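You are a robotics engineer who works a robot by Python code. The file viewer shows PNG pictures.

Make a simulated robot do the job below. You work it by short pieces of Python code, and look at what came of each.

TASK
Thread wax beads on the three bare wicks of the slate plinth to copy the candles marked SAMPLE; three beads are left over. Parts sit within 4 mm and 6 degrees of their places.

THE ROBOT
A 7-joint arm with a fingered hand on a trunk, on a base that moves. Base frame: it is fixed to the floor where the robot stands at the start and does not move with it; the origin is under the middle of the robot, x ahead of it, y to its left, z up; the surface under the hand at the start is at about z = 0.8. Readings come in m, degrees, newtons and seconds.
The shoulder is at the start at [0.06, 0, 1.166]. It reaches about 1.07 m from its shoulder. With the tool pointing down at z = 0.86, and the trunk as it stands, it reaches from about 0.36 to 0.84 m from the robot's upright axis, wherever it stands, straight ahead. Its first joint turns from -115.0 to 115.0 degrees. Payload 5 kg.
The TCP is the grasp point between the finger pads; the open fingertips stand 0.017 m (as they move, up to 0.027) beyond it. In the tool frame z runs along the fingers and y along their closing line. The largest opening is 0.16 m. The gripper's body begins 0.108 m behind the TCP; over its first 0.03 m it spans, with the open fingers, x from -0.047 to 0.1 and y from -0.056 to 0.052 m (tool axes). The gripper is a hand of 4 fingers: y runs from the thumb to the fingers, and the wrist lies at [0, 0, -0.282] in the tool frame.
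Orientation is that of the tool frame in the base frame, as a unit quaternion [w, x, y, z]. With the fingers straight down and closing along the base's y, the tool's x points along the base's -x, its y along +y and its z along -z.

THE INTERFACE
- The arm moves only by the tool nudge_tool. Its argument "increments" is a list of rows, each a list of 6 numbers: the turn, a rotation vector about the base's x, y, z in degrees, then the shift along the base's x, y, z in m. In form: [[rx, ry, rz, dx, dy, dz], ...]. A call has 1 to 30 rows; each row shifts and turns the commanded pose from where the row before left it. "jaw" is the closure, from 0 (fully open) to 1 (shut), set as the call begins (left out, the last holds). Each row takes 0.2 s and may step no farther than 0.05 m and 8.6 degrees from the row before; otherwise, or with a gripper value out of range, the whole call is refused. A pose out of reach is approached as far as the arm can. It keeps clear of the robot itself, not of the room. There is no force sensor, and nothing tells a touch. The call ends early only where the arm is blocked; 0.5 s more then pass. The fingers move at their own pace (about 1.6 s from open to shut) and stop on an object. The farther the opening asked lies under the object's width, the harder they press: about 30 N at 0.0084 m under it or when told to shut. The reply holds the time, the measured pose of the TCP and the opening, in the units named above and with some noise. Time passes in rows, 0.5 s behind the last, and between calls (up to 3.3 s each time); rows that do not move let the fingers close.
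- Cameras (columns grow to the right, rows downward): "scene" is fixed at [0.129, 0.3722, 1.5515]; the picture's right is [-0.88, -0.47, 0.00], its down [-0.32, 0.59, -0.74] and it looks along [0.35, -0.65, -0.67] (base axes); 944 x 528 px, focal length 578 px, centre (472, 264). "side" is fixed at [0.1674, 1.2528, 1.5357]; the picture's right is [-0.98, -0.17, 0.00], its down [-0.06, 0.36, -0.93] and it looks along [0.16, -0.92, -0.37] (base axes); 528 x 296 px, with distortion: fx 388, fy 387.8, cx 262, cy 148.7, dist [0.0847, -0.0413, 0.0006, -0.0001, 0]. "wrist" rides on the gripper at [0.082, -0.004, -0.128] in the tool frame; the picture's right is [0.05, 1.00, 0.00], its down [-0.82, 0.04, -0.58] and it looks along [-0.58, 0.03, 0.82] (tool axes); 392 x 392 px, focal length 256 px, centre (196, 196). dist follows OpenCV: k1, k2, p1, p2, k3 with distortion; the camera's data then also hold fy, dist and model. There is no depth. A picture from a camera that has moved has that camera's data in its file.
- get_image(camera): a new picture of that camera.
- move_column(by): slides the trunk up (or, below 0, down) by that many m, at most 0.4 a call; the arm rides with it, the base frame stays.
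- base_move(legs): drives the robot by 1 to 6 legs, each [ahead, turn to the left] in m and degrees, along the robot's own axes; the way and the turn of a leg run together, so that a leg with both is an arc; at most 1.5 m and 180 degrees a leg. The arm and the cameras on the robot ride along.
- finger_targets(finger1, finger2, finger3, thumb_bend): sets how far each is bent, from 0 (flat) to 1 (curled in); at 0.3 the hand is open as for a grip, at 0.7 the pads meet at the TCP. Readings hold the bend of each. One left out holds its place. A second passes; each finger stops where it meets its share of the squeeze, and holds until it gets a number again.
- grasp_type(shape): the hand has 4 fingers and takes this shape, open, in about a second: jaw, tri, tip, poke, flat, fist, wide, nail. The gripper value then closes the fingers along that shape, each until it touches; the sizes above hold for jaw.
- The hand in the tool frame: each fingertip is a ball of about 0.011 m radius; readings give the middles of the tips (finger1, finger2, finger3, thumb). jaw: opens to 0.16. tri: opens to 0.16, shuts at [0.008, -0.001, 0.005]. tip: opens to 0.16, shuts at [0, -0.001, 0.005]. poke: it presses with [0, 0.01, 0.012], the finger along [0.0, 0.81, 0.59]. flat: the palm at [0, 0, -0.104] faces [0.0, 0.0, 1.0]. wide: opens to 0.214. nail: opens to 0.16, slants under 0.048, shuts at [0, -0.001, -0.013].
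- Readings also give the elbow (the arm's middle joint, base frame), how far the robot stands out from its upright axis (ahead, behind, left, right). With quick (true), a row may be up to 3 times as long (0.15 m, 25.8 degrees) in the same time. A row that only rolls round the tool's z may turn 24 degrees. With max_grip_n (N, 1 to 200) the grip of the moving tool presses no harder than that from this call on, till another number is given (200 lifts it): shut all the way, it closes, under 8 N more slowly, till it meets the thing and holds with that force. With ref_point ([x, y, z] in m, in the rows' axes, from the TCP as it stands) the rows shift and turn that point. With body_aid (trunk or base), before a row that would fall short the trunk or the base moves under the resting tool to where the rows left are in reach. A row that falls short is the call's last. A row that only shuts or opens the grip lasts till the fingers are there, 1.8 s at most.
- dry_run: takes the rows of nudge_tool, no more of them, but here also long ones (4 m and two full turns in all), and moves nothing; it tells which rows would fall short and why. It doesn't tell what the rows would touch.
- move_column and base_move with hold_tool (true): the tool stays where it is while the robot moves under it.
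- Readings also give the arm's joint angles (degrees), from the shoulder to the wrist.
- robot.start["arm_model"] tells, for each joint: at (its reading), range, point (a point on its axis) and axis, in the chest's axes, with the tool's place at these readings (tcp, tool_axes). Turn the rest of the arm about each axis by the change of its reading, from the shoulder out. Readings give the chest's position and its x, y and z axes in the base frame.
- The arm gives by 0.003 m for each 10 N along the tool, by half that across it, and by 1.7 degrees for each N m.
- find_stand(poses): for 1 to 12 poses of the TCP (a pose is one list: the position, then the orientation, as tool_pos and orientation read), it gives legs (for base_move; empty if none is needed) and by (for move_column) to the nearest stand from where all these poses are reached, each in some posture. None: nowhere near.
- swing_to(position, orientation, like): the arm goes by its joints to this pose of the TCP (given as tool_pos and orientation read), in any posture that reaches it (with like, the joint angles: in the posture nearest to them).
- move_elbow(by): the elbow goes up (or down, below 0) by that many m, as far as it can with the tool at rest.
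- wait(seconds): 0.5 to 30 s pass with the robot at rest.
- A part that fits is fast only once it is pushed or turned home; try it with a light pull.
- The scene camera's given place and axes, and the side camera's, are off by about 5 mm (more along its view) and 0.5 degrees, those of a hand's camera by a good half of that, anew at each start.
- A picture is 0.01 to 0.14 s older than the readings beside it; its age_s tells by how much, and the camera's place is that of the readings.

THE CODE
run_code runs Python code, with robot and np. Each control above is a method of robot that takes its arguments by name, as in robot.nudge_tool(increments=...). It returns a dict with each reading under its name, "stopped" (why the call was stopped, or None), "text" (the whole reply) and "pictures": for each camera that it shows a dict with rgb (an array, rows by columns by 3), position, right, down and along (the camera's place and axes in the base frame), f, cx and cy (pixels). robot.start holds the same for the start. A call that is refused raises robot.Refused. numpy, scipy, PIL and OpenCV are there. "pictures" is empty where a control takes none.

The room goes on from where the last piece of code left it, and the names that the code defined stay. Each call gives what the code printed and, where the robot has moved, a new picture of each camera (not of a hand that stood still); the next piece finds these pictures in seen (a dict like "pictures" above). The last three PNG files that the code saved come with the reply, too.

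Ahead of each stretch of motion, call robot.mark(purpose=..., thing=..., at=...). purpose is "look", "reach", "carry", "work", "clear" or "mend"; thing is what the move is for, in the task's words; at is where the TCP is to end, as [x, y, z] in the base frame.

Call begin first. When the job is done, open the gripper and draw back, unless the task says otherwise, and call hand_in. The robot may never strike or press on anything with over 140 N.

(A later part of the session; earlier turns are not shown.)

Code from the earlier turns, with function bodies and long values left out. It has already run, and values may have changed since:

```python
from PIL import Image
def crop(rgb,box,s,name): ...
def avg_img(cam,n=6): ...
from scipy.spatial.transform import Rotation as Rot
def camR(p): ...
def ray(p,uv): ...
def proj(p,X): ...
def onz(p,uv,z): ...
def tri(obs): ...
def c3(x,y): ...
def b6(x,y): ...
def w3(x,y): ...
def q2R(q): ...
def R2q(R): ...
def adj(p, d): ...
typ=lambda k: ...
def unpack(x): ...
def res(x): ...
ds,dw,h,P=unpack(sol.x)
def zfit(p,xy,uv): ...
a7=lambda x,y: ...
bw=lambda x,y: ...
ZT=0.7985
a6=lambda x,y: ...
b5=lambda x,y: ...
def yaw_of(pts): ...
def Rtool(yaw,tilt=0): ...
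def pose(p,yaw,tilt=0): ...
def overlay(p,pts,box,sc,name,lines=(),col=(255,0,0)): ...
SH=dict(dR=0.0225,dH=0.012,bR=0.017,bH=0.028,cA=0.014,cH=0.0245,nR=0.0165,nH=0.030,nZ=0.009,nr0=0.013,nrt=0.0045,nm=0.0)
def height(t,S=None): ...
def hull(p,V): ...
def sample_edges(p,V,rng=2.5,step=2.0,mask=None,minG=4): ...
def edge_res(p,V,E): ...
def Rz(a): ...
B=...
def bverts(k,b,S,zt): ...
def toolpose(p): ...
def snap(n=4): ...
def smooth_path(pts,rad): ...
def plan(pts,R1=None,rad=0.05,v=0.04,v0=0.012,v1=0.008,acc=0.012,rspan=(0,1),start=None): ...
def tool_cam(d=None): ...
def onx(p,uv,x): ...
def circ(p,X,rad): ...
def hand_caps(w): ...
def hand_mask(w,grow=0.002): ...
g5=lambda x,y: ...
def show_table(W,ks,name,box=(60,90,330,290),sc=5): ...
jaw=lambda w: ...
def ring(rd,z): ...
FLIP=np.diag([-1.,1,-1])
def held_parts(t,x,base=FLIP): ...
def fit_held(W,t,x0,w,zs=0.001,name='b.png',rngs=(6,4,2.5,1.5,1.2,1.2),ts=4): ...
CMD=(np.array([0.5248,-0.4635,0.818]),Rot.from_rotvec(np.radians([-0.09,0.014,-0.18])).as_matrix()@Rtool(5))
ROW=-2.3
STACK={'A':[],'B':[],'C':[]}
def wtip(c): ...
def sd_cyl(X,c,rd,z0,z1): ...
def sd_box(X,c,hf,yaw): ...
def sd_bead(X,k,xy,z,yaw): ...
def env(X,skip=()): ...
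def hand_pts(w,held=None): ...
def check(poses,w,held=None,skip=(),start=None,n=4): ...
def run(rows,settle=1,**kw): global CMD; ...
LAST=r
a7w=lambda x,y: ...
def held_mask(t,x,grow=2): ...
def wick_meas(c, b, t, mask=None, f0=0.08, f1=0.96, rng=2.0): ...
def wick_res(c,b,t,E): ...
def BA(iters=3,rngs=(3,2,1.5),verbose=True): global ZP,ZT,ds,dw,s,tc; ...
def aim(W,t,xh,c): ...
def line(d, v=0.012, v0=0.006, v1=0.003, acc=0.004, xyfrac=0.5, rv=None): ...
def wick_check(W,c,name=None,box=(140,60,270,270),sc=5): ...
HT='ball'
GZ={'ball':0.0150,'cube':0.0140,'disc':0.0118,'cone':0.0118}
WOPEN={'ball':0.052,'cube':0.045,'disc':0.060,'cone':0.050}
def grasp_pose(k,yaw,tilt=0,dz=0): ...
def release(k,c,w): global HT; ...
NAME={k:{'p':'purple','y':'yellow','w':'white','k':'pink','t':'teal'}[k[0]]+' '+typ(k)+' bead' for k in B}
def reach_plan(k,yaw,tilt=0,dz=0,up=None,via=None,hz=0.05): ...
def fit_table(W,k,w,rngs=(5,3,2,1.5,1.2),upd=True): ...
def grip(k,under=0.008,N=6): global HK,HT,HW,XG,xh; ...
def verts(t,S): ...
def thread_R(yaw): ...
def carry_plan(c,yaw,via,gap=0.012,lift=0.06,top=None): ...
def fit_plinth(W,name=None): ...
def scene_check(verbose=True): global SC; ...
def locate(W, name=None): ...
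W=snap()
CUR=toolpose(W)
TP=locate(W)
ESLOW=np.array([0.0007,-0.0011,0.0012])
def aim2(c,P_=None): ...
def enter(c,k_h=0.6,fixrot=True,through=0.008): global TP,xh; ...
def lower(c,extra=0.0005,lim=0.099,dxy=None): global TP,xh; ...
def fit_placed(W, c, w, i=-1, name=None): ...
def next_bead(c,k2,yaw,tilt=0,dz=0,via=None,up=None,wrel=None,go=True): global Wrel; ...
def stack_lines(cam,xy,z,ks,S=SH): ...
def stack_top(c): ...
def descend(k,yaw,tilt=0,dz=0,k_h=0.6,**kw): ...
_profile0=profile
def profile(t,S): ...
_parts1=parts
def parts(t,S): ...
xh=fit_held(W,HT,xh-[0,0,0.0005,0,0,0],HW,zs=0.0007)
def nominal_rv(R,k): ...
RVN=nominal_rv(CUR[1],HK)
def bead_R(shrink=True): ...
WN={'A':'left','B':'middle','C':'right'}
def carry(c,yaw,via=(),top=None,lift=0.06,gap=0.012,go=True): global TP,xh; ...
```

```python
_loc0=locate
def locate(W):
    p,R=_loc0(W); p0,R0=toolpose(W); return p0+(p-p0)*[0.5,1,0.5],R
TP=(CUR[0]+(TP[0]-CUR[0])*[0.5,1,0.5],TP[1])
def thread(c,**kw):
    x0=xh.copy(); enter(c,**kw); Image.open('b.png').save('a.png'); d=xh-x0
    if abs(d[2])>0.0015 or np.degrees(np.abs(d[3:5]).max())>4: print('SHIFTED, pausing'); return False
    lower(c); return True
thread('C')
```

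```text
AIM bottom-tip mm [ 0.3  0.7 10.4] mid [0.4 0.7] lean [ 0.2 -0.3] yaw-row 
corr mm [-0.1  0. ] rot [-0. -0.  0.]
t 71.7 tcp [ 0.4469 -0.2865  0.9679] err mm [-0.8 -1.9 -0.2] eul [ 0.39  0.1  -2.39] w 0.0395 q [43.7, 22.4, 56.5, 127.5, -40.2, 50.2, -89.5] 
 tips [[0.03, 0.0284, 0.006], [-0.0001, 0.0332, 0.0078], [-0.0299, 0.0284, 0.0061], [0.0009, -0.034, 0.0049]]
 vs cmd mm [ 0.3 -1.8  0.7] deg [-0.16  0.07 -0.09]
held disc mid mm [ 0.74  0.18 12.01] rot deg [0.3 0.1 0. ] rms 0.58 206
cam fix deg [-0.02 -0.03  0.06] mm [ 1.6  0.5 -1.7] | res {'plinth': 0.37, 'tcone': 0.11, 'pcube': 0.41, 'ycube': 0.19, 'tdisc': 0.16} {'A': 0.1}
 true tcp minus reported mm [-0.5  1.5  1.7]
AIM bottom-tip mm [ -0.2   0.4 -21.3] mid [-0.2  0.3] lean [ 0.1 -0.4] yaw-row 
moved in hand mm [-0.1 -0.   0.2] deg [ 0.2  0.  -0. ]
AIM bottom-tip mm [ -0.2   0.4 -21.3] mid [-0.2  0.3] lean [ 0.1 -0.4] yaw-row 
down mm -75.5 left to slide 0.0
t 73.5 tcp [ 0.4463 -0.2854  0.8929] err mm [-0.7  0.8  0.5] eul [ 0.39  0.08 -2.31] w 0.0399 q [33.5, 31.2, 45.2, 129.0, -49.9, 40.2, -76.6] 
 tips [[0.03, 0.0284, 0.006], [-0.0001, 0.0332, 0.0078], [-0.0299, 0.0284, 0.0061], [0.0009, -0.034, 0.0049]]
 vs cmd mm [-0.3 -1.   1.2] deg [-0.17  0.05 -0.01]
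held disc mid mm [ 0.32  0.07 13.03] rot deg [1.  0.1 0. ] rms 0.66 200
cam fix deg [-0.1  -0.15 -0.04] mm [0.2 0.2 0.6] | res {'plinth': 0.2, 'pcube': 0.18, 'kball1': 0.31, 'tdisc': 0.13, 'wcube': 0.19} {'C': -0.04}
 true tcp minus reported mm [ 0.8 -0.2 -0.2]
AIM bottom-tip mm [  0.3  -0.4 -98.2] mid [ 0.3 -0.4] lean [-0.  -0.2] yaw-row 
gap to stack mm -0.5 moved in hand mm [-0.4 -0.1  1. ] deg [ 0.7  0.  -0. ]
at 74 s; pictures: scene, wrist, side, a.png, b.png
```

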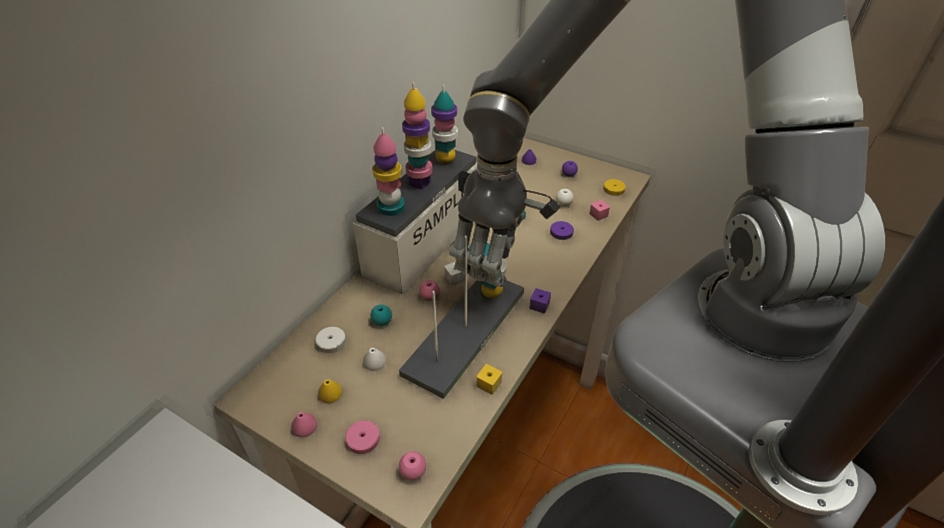

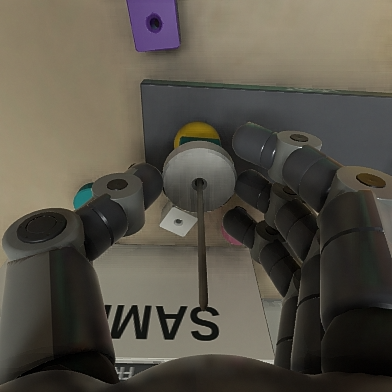

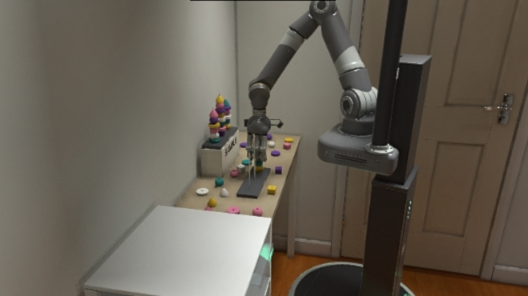

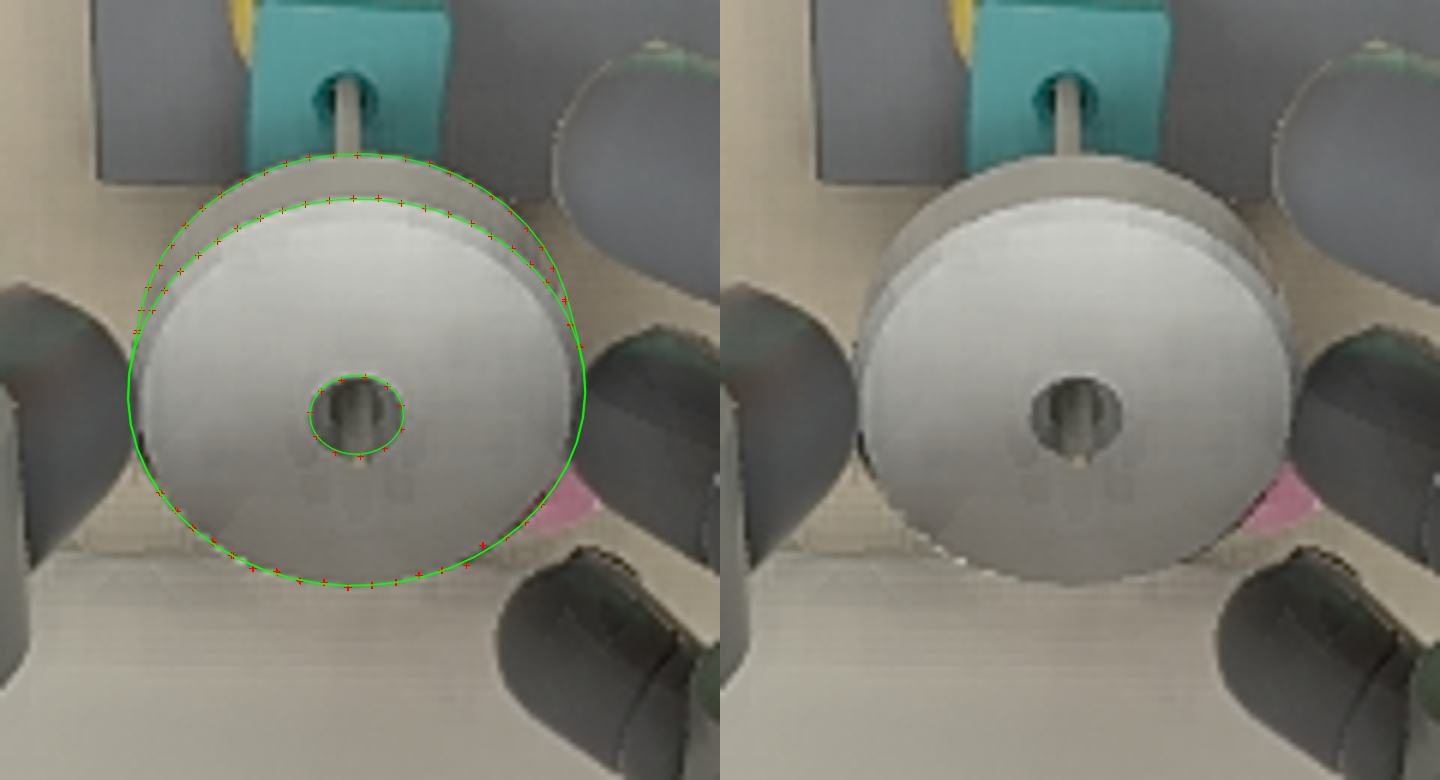

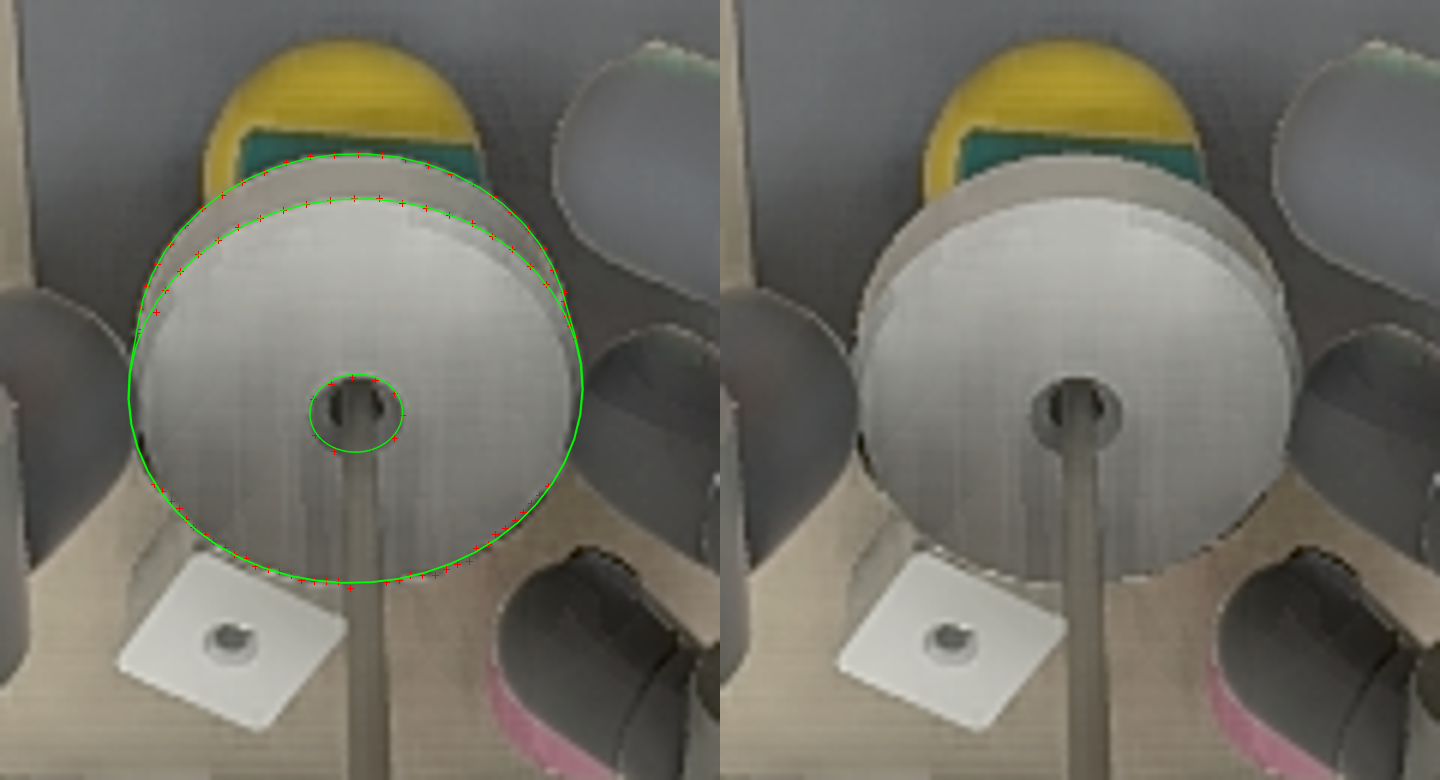

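```python
for k in ['wcube','kball1']: fit_table(Wrel,k,0.042,upd=False)
wv=adj(Wrel,dw); crop(Wrel['rgb'],(60,180,330,330),5,'a.png')
print([onz(wv,u,ZT).round(4) for u in [(130,90+636/4),(230,90+636/4)]])
STACK['C'].append('wdisc1')
for yaw in(-8,-2,4,10):
    for tilt in(0,4):
        g,R=grasp_pose('kball1',yaw,tilt); print(yaw,tilt,end=' '); check([(g+[0,0,z],R) for z in(.1,.05,.02,0)],0.050,start=(g+[0,0,.15],R),skip=['kball1'],n=5)
STACK['C'].pop()
```

```text
wcube shift [-0.7  0.5  1. ] -> [  0.5314  -0.3037 -31.0712] rms 0.85
kball1 shift [-0.   0.3 -0. ] -> [ 0.5481 -0.2401  0.    ] rms 0.44
[array([ 0.5887, -0.3611,  0.8003]), array([ 0.5929, -0.244 ,  0.8003])]
-8 0 clear mm: [('box', -4, 4), ('wcube', -2, 4), ('wickB', 13, 2), ('sample-0.27', 20, 1), ('plinth', 21, 4)] of 4 rows
-8 4 clear mm: [('wcube', -2, 4), ('box', 5, 4), ('wickB', 11, 2), ('plinth', 21, 4), ('tball', 25, 4)] of 4 rows
-2 0 clear mm: [('box', -2, 4), ('wcube', 0, 4), ('plinth', 17, 4), ('sample-0.27', 18, 1), ('tball', 21, 4)] of 4 rows
-2 4 clear mm: [('wcube', -1, 4), ('box', 7, 4), ('plinth', 17, 4), ('wickB', 21, 2), ('wickC', 22, 3)] of 4 rows
4 0 clear mm: [('box', -6, 4), ('wcube', 2, 4), ('plinth', 14, 4), ('sample-0.27', 14, 1), ('wickC', 15, 4)] of 4 rows
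4 4 clear mm: [('wcube', 1, 4), ('box', 3, 4), ('wickC', 12, 3), ('plinth', 13, 4), ('tball', 21, 4)] of 4 rows
10 0 clear mm: [('box', -9, 4), ('wcube', 5, 4), ('wickC', 7, 4), ('sample-0.27', 10, 1), ('plinth', 10, 4)] of 4 rows
10 4 clear mm: [('box', -1, 4), ('wickC', 2, 3), ('wcube', 4, 4), ('plinth', 10, 4), ('sample-0.27', 19, 1)] of 4 rows
at 74 s; pictures: a.png
```

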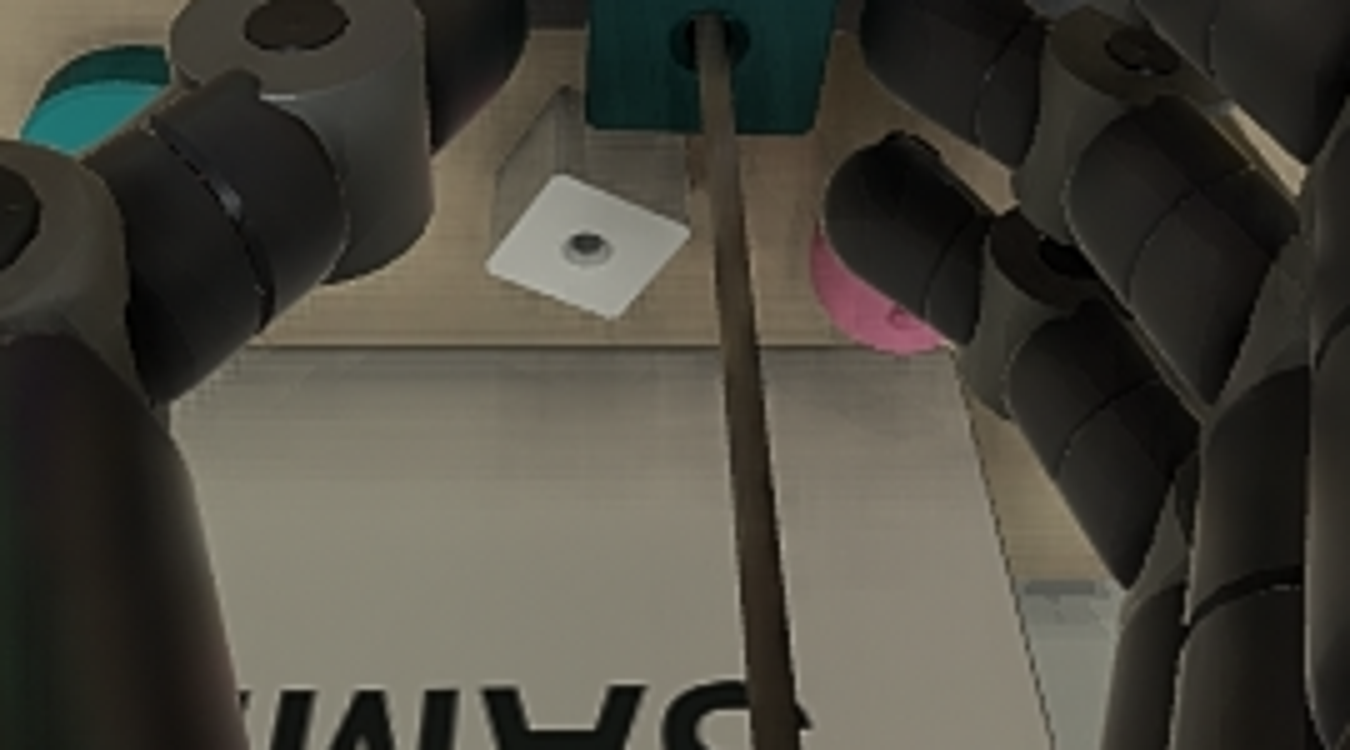

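```python
_env0=env
def env(X,skip=()):
    D=_env0(X,skip)
    if 'box' in D: D['box']=sd_box(X,np.array([0.639,-0.3605,0.872]),[0.05,0.139,0.072],-2.0)
    return D
B['wcube']=np.array([0.5317,-0.304,-31.5]); WOPEN['ball']=0.047
YS={'kball1':0.002}
_gp0=grasp_pose
def grasp_pose(k,yaw,tilt=0,dz=0):
    g,R=_gp0(k,yaw,tilt,dz); return g+R[:,1]*YS.get(k,0),R
next_bead('C','kball1',1.5,7,0.001,up=1.045,via=[[0.535,-0.25,1.04]],wrel=0.055)
```

```text
clear mm: [('wickB', 10, 1), ('box', 16, 10), ('C:tcube', 18, 1), ('wickC', 24, 1)] of 13 rows
clear mm: [('wcube', 3, 1), ('box', 9, 1), ('plinth', 14, 1), ('wickC', 18, 1)] of 1 rows
 vs cmd mm [-0.4 -1.1  1.5] deg [-0.18  0.01 -0.03]
placed wdisc1 off mm,deg [ 0.7  0.  -0.6 -0. ] rms 0.76
t 77.8 tcp [ 0.5472 -0.2374  0.8717] err mm [ 0.5  0.9 -0.9] eul [ 0.08 -7.08  1.56] w 0.0473 q [19.7, 38.8, 40.2, 119.0, -57.5, 36.0, -66.2] 
 tips [[0.0296, 0.0351, 0.0057], [-0.0007, 0.0338, 0.0058], [-0.0297, 0.034, 0.0073], [-0.0003, -0.0363, 0.0041]]
 vs cmd mm [ 0.1 -0.2  0.6] deg [ 0.08 -0.08  0.07]
kball1 shift [ 0.1  1.  -0. ] -> [ 0.5482 -0.2393 -0.    ] rms 0.76
at 78 s; pictures: scene, wrist, side, a.png, b.png
```

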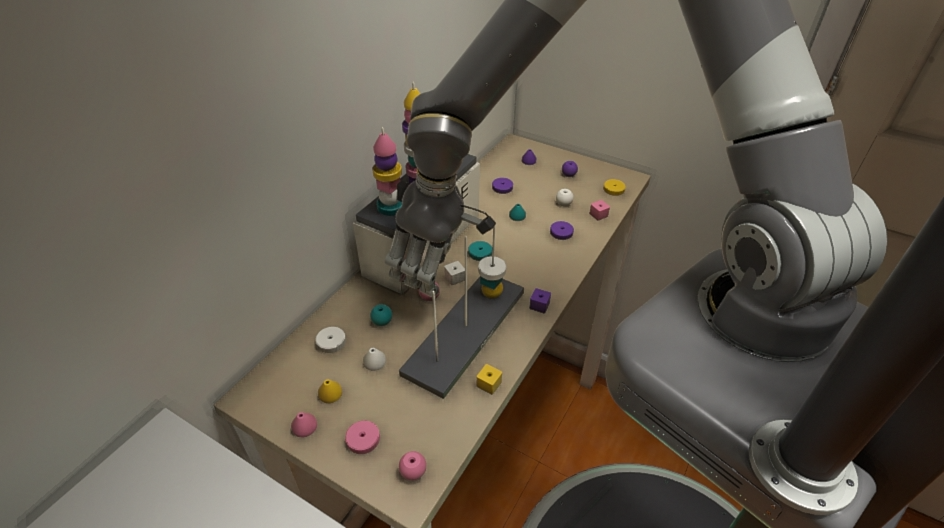

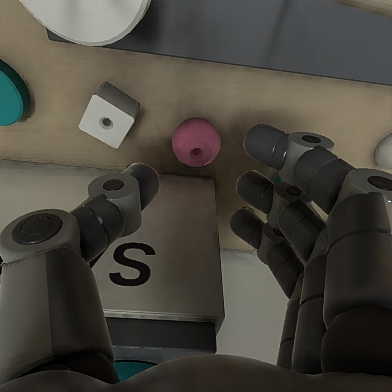

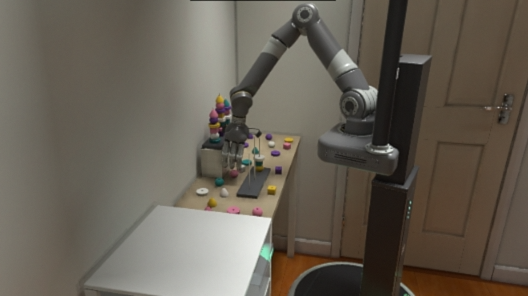

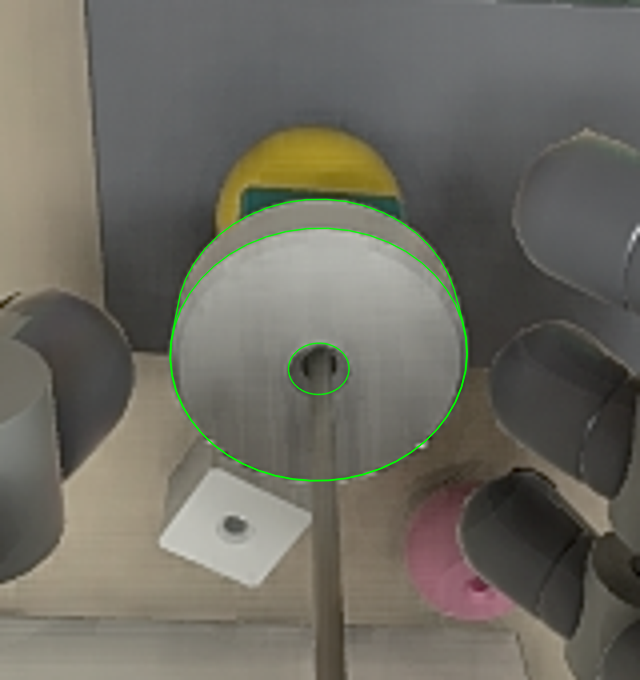

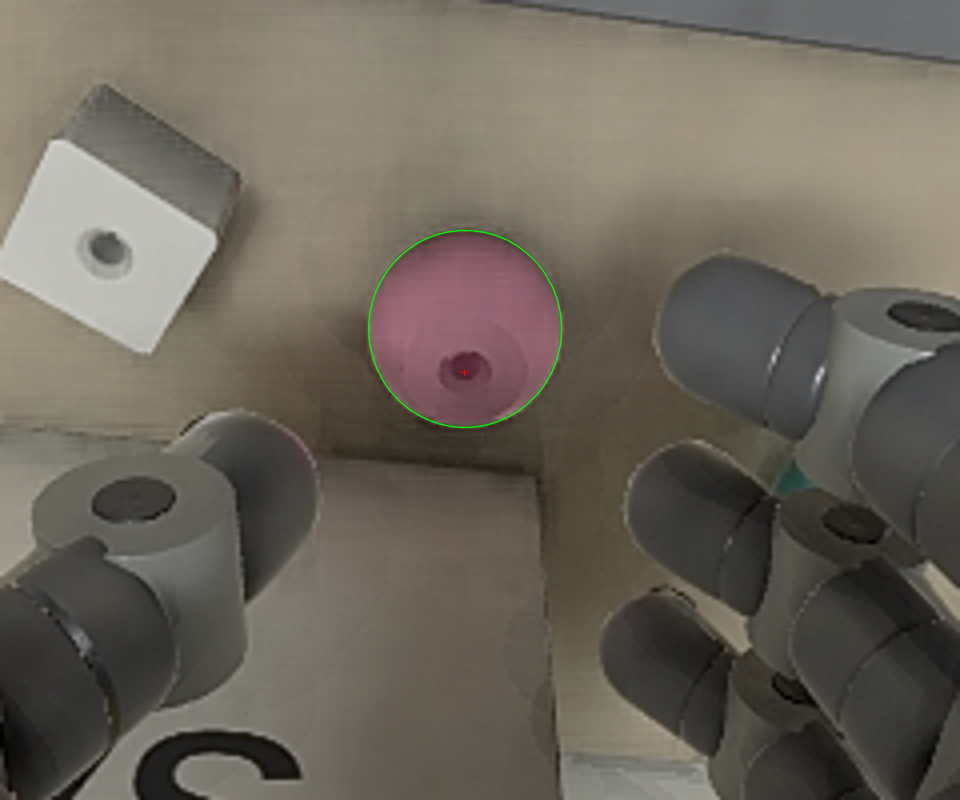

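```python
fit_table(W,'wcube',0.047)
_grip0=grip
def grip(k,under=0.008,N=6):
    global RVN
    _grip0(k,under,N); RVN=nominal_rv(CUR[1],k)
def pick(k,yaw,tilt=0,dz=0,under=0.008):
    descend(k,yaw,tilt,dz); show_table(W,[k],'a.png',box=(90,100,310,270),sc=4)
    p,R=CUR; q=R.T@(np.r_[B[k][:2],ZT+GZ[typ(k)]+dz]-p)
    print('grip point in tool mm',(q*1e3).round(1))
    if abs(q[0])>0.003 or abs(q[1])>0.0045 or q[2]>0.0058+(0.0016 if typ(k) in('disc','cone') else 0.003): print('OFF, not closing'); return False
    grip(k,under); return True
pick('kball1',1.5,7,0.001)
```

```text
wcube shift [ 0.   1.4 -0.3] -> [  0.5317  -0.3026 -31.7736] rms 0.92
t 79.4 tcp [ 0.5483 -0.2374  0.8222] err mm [ 1.  -0.9  0.5] eul [ 0.13 -7.1   1.46] w 0.0473 q [15.3, 44.1, 34.6, 118.2, -63.6, 30.8, -58.4] 
 tips [[0.0296, 0.0351, 0.0057], [-0.0007, 0.0338, 0.0058], [-0.0297, 0.034, 0.0073], [-0.0003, -0.0363, 0.0041]]
 vs cmd mm [ 1.  -1.   1.1] deg [ 0.22 -0.17  0.05]
kball1 shift [ 1.  -0.6 -0. ] -> [ 0.5492 -0.24   -0.    ] rms 0.66
bead in tool mm [ 0.1 -2.6  7.4] lowest tips over table mm [1.7, 5.3, 7.4, 4.8]
grip point in tool mm [-0.1 -2.6  6. ]
t 80.7 tcp [ 0.5481 -0.237   0.8225] err mm [-0.3  0.4  0.3] eul [ 0.12 -7.11  1.47] w 0.0332 q [15.3, 44.0, 34.6, 118.3, -63.6, 30.8, -58.3] 
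 tips [[0.0303, 0.0264, 0.0048], [-0.0001, 0.0276, 0.0067], [-0.0295, 0.0242, 0.0061], [-0.0003, -0.0287, 0.0039]]
 vs cmd mm [ 0.8 -0.7  1.4] deg [ 0.2  -0.19  0.06]
held ball mid mm [0.61 0.29 6.38] rot deg [ 2.1  7.6 -0. ] rms 0.55 150
before closing mm [-0.1  0.5  7.7] [ 0.1  7.1 -0. ]
at 81 s; pictures: scene, wrist, side, a.png, b.png
```

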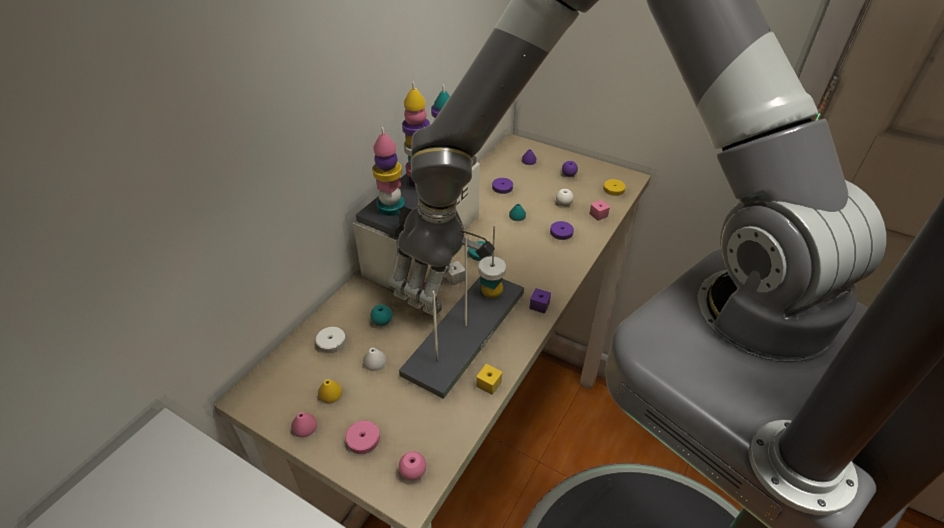

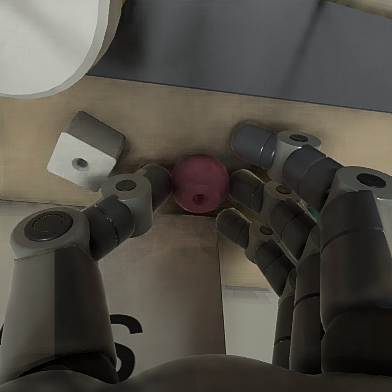

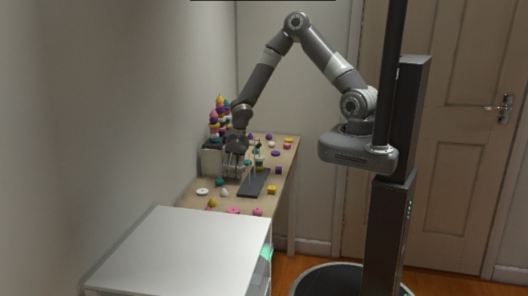

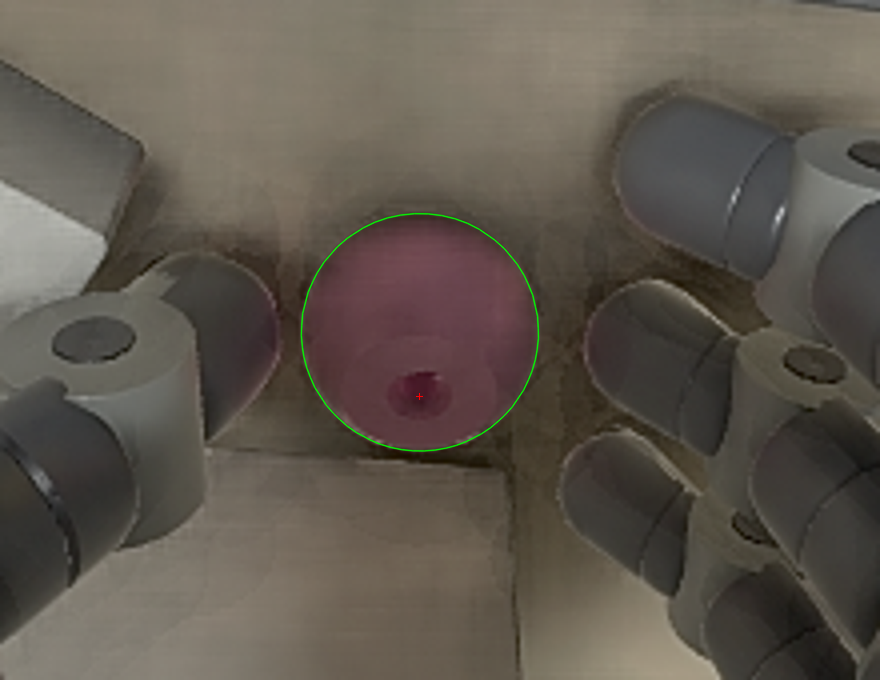

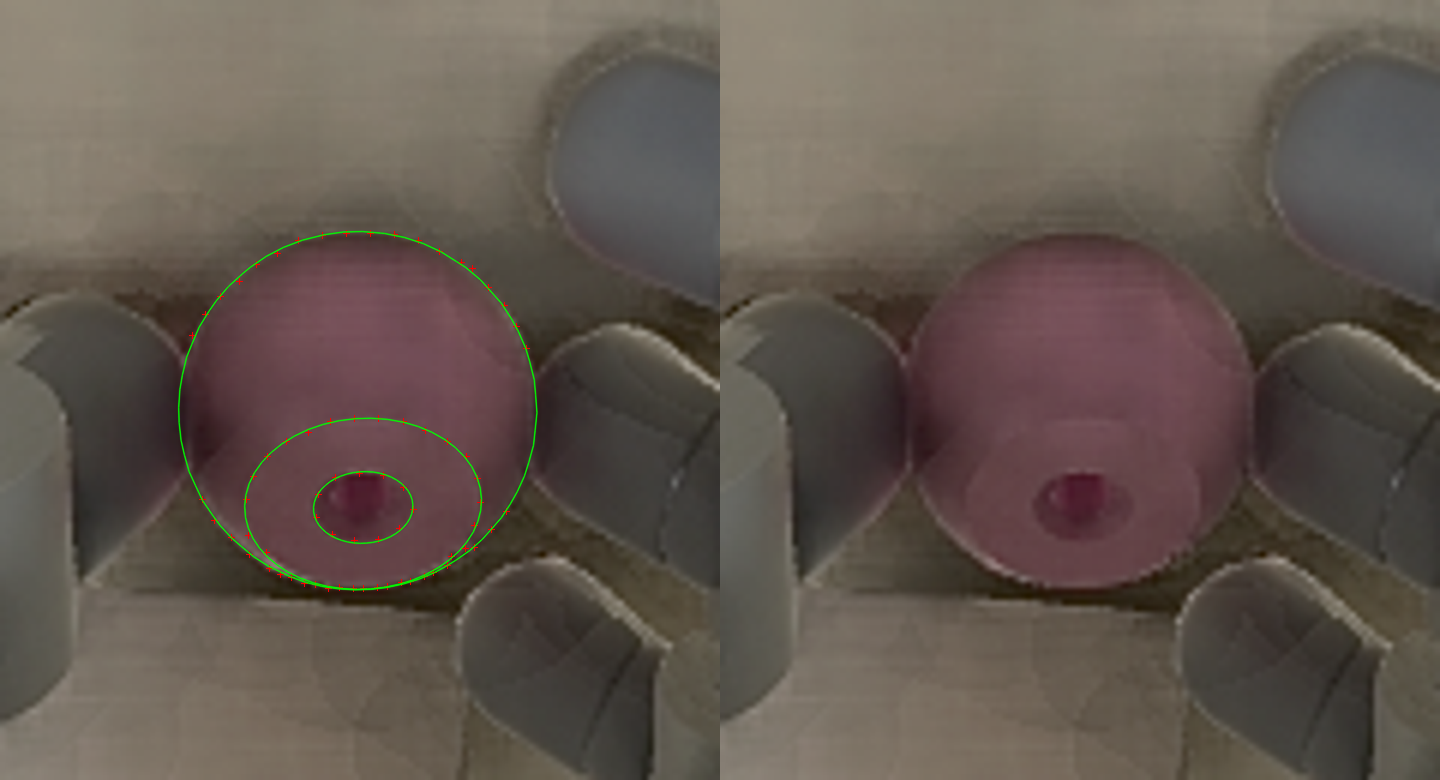

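```python
carry('C',ROW,via=[[0.525,-0.275,1.04]],top=1.04,lift=0.12)
```

```text
clear mm: [('wickC', 8, 13), ('wcube', 8, 1), ('box', 9, 5), ('plinth', 15, 1)] of 13 rows
t 83.7 tcp [ 0.446  -0.2857  1.0041] err mm [-0.1 -0.6 -0.7] eul [ 0.94 -7.02 -2.29] w 0.0312 q [58.4, 13.5, 68.0, 131.6, -28.5, 43.6, -97.4] 
 tips [[0.0297, 0.0231, 0.0047], [-0.0001, 0.0276, 0.0067], [-0.0304, 0.0211, 0.0062], [-0.0003, -0.0287, 0.0039]]
 vs cmd mm [ 0.6 -1.2  0.7] deg [-0.01  0.32  0.07]
held ball mid mm [0.01 0.37 7.4 ] rot deg [ 2.1  7.8 -0. ] rms 0.72 149
cam fix deg [-0.17 -0.13  0.04] mm [ 0.2  0.1 -0.3] | res {'plinth': 0.47, 'tcone': 0.18, 'pcube': 0.18, 'ycube': 0.2, 'tdisc': 0.2, 'wcone': 0.33, 'wcube': 0.61} {'A': 0.04, 'B': -0.05, 'C': 0.69}
 true tcp minus reported mm [ 0.2 -0.1  0.5]
AIM bottom-tip mm [ 0.9 -0.3 11. ] mid [ 1.  -0.3] lean [0.2 0. ] yaw-row 
moved in hand mm [-0.6  0.1  1. ] deg [-0.   0.1 -0. ]
at 84 s; pictures: scene, wrist, side, b.png
```

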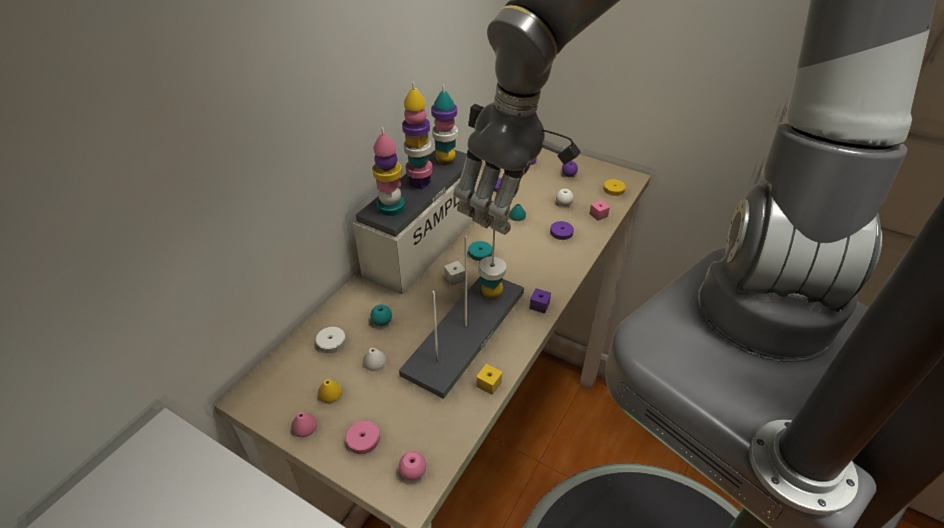

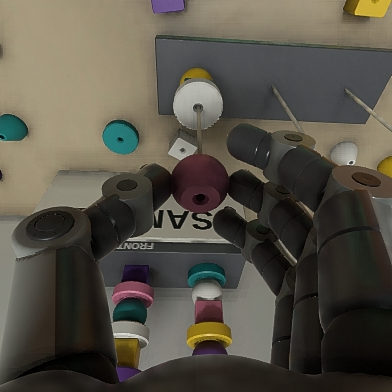

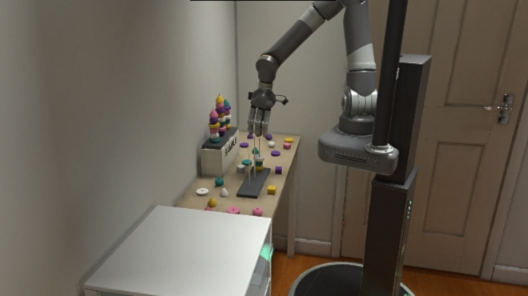

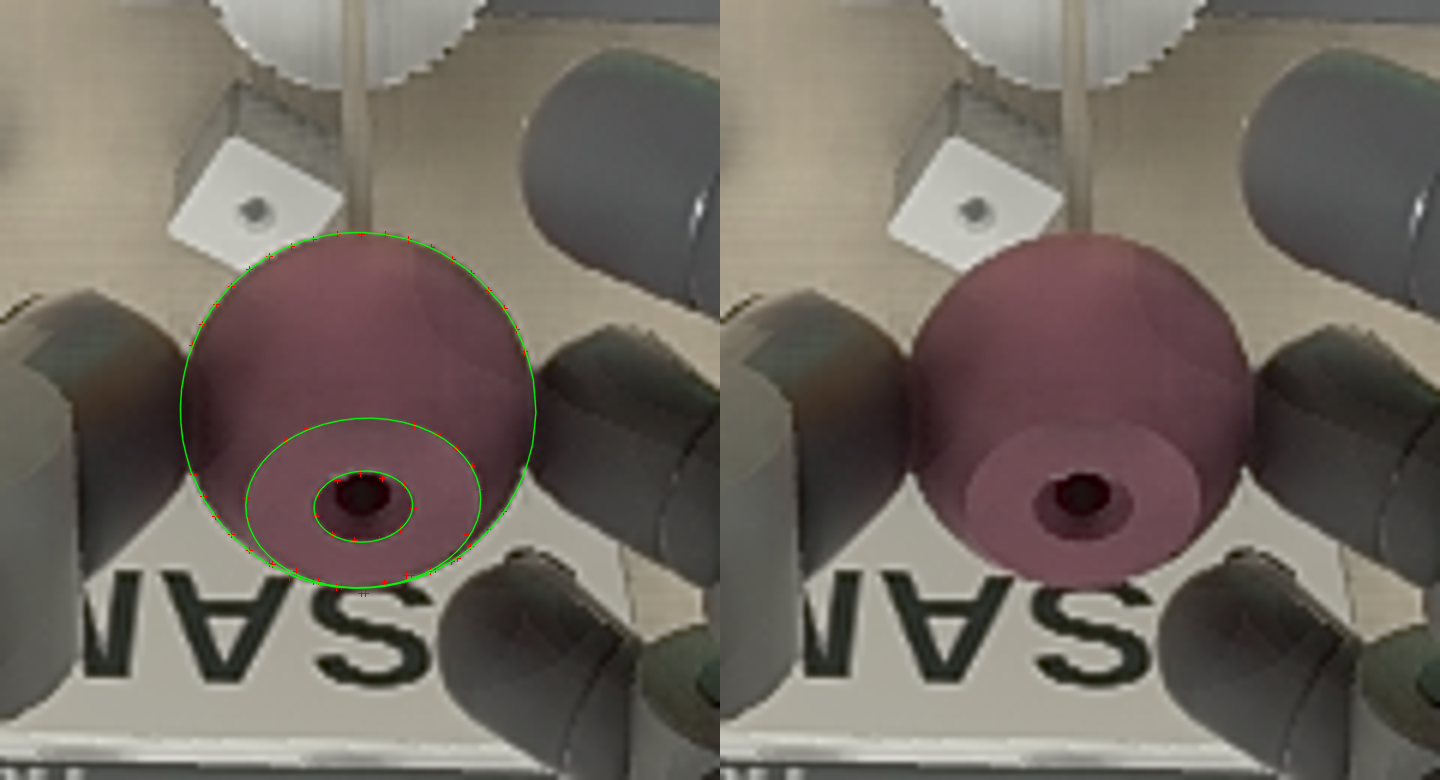

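```python
thread('C')
```

```text
AIM bottom-tip mm [ 0.9 -0.3 11. ] mid [ 1.  -0.3] lean [0.2 0. ] yaw-row 
corr mm [-1.   0.2] rot [ 0. -0.  0.]
t 86.2 tcp [ 0.4439 -0.2845  0.9561] err mm [-1.1  1.   0.3] eul [ 1.07 -7.16 -2.45] w 0.0312 q [47.9, 19.3, 57.8, 134.1, -37.2, 36.2, -86.0] 
 tips [[0.0297, 0.0231, 0.0047], [-0.0001, 0.0276, 0.0067], [-0.0304, 0.0211, 0.0062], [-0.0003, -0.0287, 0.0039]]
 vs cmd mm [-0.5 -0.3  1. ] deg [ 0.11  0.18 -0.07]
held ball mid mm [-0.22  0.4   7.75] rot deg [ 2.1  7.8 -0. ] rms 0.43 149
cam fix deg [ 0.   -0.13 -0.05] mm [ 0.2  1.  -1.8] | res {'plinth': 0.35, 'tcone': 0.22, 'pcube': 0.47, 'ycube': 0.32, 'tdisc': 0.14} {'A': 0.11, 'B': -0.09}
 true tcp minus reported mm [-0.4 -0.2  2. ]
AIM bottom-tip mm [ -1.3   0.8 -36.5] mid [-1.2  0.8] lean [0.2 0. ] yaw-row 
moved in hand mm [-0.2  0.   0.3] deg [0. 0. 0.]
AIM bottom-tip mm [ -1.3   0.8 -36.5] mid [-1.2  0.8] lean [0.2 0. ] yaw-row 
down mm -47.0 left to slide 0.0
t 87.8 tcp [ 0.4456 -0.2858  0.9087] err mm [ 0.9 -0.6 -0.4] eul [ 0.92 -7.06 -2.43] w 0.0312 q [37.7, 25.1, 46.8, 134.8, -46.0, 29.4, -75.2] 
 tips [[0.0297, 0.0231, 0.0047], [-0.0001, 0.0276, 0.0067], [-0.0304, 0.0211, 0.0062], [-0.0003, -0.0287, 0.0039]]
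 vs cmd mm [ 0.5 -0.9  0.6] deg [-0.03  0.27 -0.08]
held ball mid mm [0.28 0.38 7.23] rot deg [ 1.9  9.1 -0. ] rms 0.52 142
cam fix deg [-0.19 -0.06 -0.05] mm [-0.3  0.1 -0.4] | res {'plinth': 0.21, 'pcube': 0.19, 'tdisc': 0.12} {'C': 0.02}
 true tcp minus reported mm [ 0.2 -0.5  0.7]
AIM bottom-tip mm [ -0.1  -0.9 -84. ] mid [ 0.3 -0.7] lean [1.3 0.4] yaw-row 
gap to stack mm 0.5 moved in hand mm [ 0.5 -0.  -0.5] deg [-0.2  1.3  0. ]
at 88 s; pictures: scene, wrist, side, a.png, b.png
```

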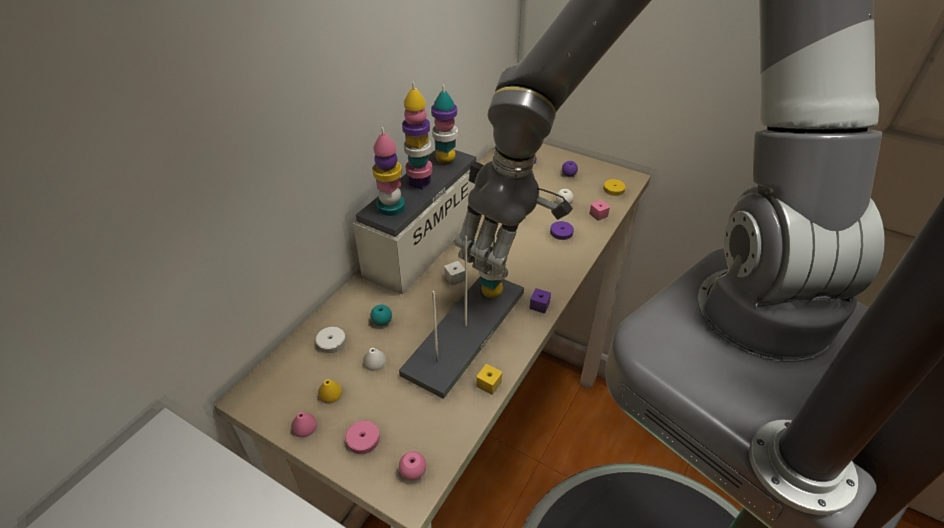

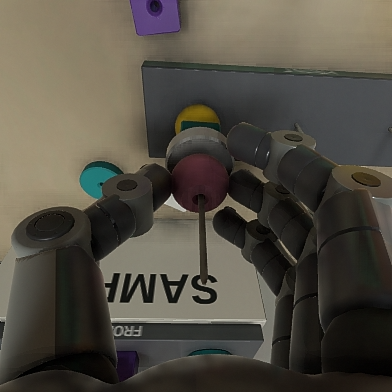

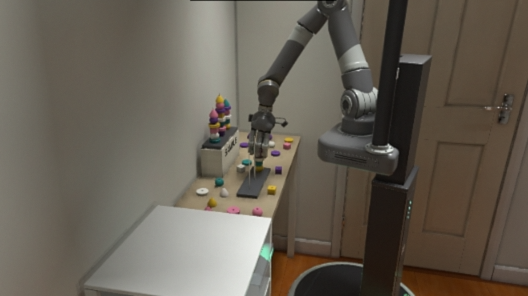

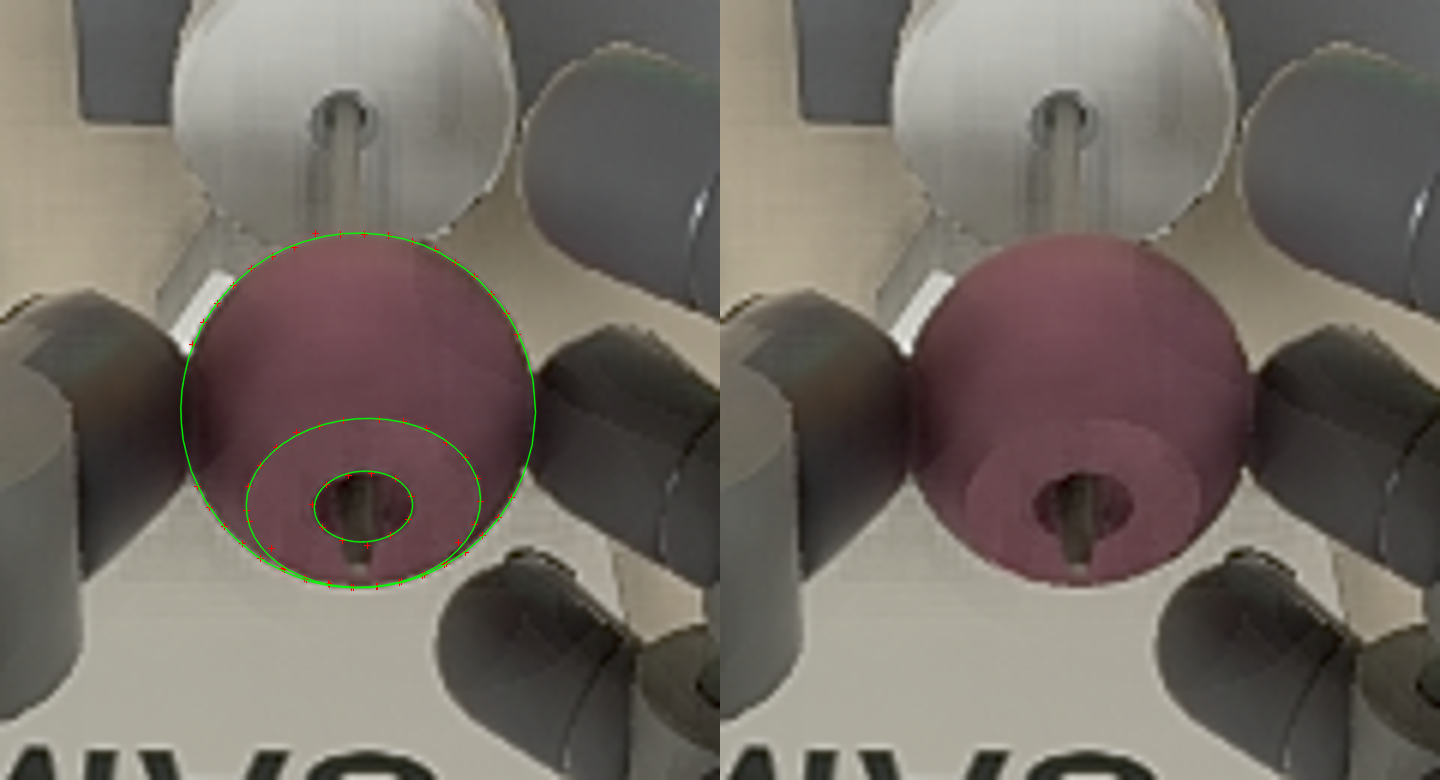

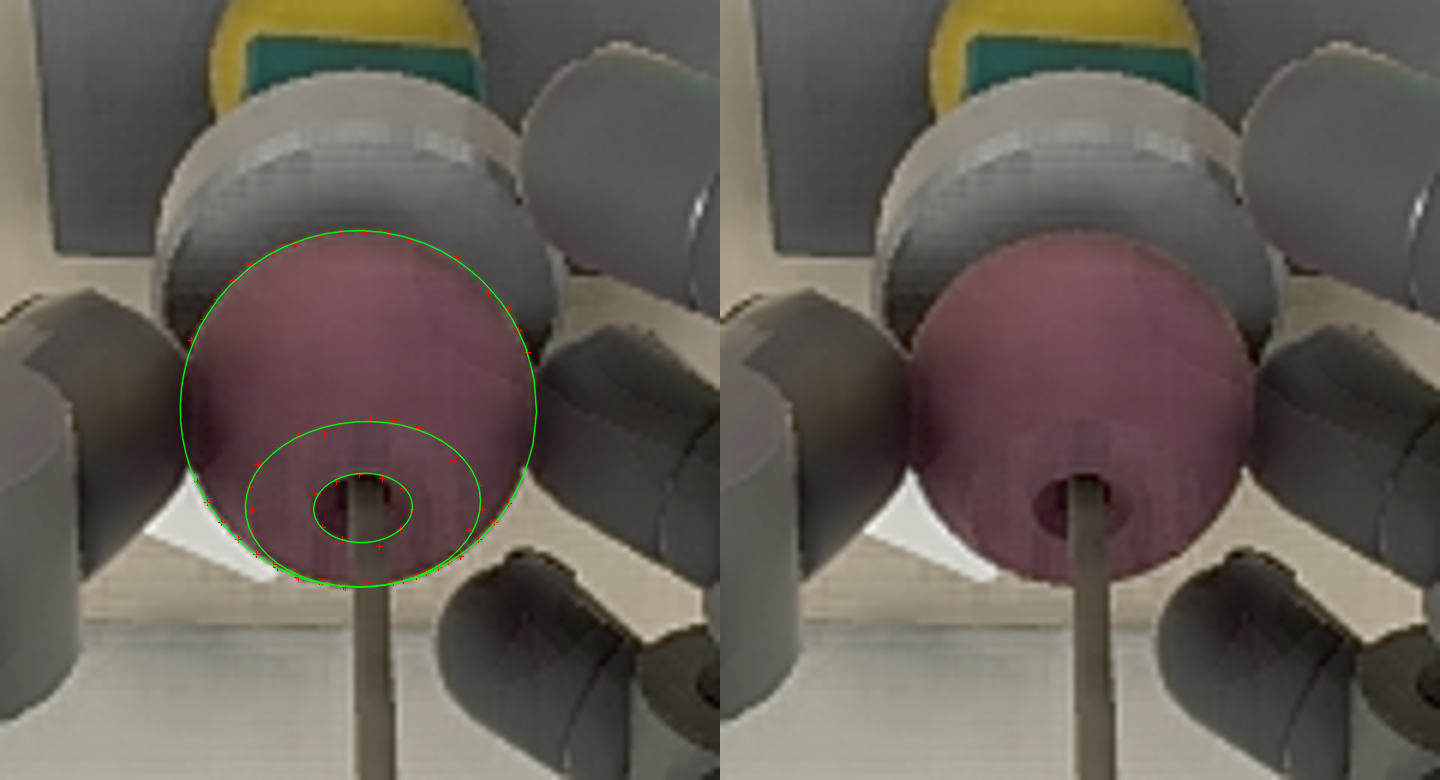

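```python
def descend(k,yaw,tilt=0,dz=0,k_h=0.6,**kw):
    g,R=grasp_pose(k,yaw,tilt,dz); hy=k_h*(ESLOW-(CUR[0]-CMD[0])); low=typ(k) in('disc','cone')
    if low: hy[2]=max(hy[2],0)
    d=g-CUR[0]-hy; rv=np.degrees(Rot.from_matrix(R@CUR[1].T).as_rotvec())
    rows=line(d,v=0.016,v0=0.009,v1=0.003,acc=0.005,xyfrac=0.55,rv=rv)
    r=run(rows,settle=0,**kw)
    if low and CUR[0][2]-g[2]>0.0012: r=run([[0,0,0,0,0,-(CUR[0][2]-g[2])]],settle=0)
    p,R=CUR; fit_table(W,k,WOPEN[typ(k)],rngs=(3,2,1.5,1.2))
    print('lowest tips over table mm',[round(float((p+R@t)[2]-rd-ZT)*1e3,1) for t,rd in zip(np.array(r['fingertips']),[.011,.011,.011,.013])])
def pinch(): t=LAST['fingertips']; return t[1][1]-t[3][1]-0.023
def pick(k,yaw,tilt=0,dz=0,under=0.008):
    global xh
    descend(k,yaw,tilt,dz)
    p,R=CUR; q=R.T@(np.r_[B[k][:2],ZT+GZ[typ(k)]+dz]-p)
    print('grip point in tool mm',(q*1e3).round(1))
    if abs(q[0])>0.003 or abs(q[1])>0.0045 or q[2]>0.0058+(0.0016 if typ(k) in('disc','cone') else 0.003): show_table(W,[k],'b.png',box=(90,100,310,270),sc=4); print('OFF, not closing'); return False
    grip(k,under); print('pinch',round(pinch()*1e3,1))
    return True
if next_bead('C','pdisc1',-10,up=1.02,via=[[0.412,-0.50,0.99]],wrel=0.058): pick('pdisc1',-10,under=0.007)
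```

```text
clear mm: [('wickB', 10, 1), ('C:wdisc1', 16, 1), ('wickC', 25, 5), ('C:tcube', 31, 1)] of 14 rows
clear mm: [('kcube', 30, 1), ('wball', 35, 1), ('tcone', 50, 1), ('tdisc', 83, 1)] of 1 rows
 vs cmd mm [ 0.4 -1.   0.7] deg [-0.05  0.26 -0.06]
placed kball1 off mm,deg [ 0.5 -0.2  1.2 -0. ] rms 0.5
t 92.4 tcp [ 0.4072 -0.5237  0.8682] err mm [-1.2  1.6  1.1] eul [ 0.18 -0.12 -9.89] w 0.0574 q [55.4, 40.8, 39.1, 114.8, -52.5, 45.2, -101.7] 
 tips [[0.0299, 0.0386, 0.007], [0.0003, 0.0384, 0.0062], [-0.0296, 0.039, 0.0068], [0.0, -0.0413, 0.0039]]
 vs cmd mm [-0.8  0.6  1.9] deg [ 0.15 -0.15  0.11]
pdisc1 shift [-0.9 -0.4 -0. ] -> [ 0.4072 -0.5258 -0.    ] rms 0.62
t 93.9 tcp [ 0.4069 -0.5266  0.8175] err mm [ 0.3 -2.   0.2] eul [-0.13  0.26 -9.95] w 0.0577 q [52.2, 46.6, 35.0, 113.7, -57.4, 40.8, -95.9] 
 tips [[0.0299, 0.0386, 0.007], [0.0003, 0.0384, 0.0062], [-0.0297, 0.0387, 0.0058], [0.0, -0.0413, 0.0039]]
 vs cmd mm [-0.5 -1.4  2.1] deg [0.07 0.13 0.16]
pdisc1 shift [ 0.3 -0.5 -0. ] -> [ 0.4075 -0.5263 -0.    ] rms 0.88
lowest tips over table mm [-0.7, -0.1, 0.2, 0.4]
grip point in tool mm [-0.5  0.4  6. ]
t 95.2 tcp [ 0.4067 -0.5273  0.8163] err mm [-0.2 -0.7 -1.2] eul [ -0.     0.35 -10.17] w 0.0441 q [52.1, 46.6, 34.9, 113.7, -57.4, 40.8, -95.7] 
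 tips [[0.0297, 0.0291, 0.005], [-0.0006, 0.0347, 0.0066], [-0.0297, 0.0311, 0.0046], [0.0002, -0.0329, 0.0033]]
 vs cmd mm [-0.7 -2.1  0.9] deg [ 0.21  0.19 -0.06]
held disc mid mm [-0.85  0.64 10.75] rot deg [-0.1  0.4 -0. ] rms 0.7 204
before closing mm [-0.6  0.5  9.4] [-0.  -0.3 -0. ]
pinch 44.6
at 95 s; pictures: scene, wrist, side, a.png, b.png
```

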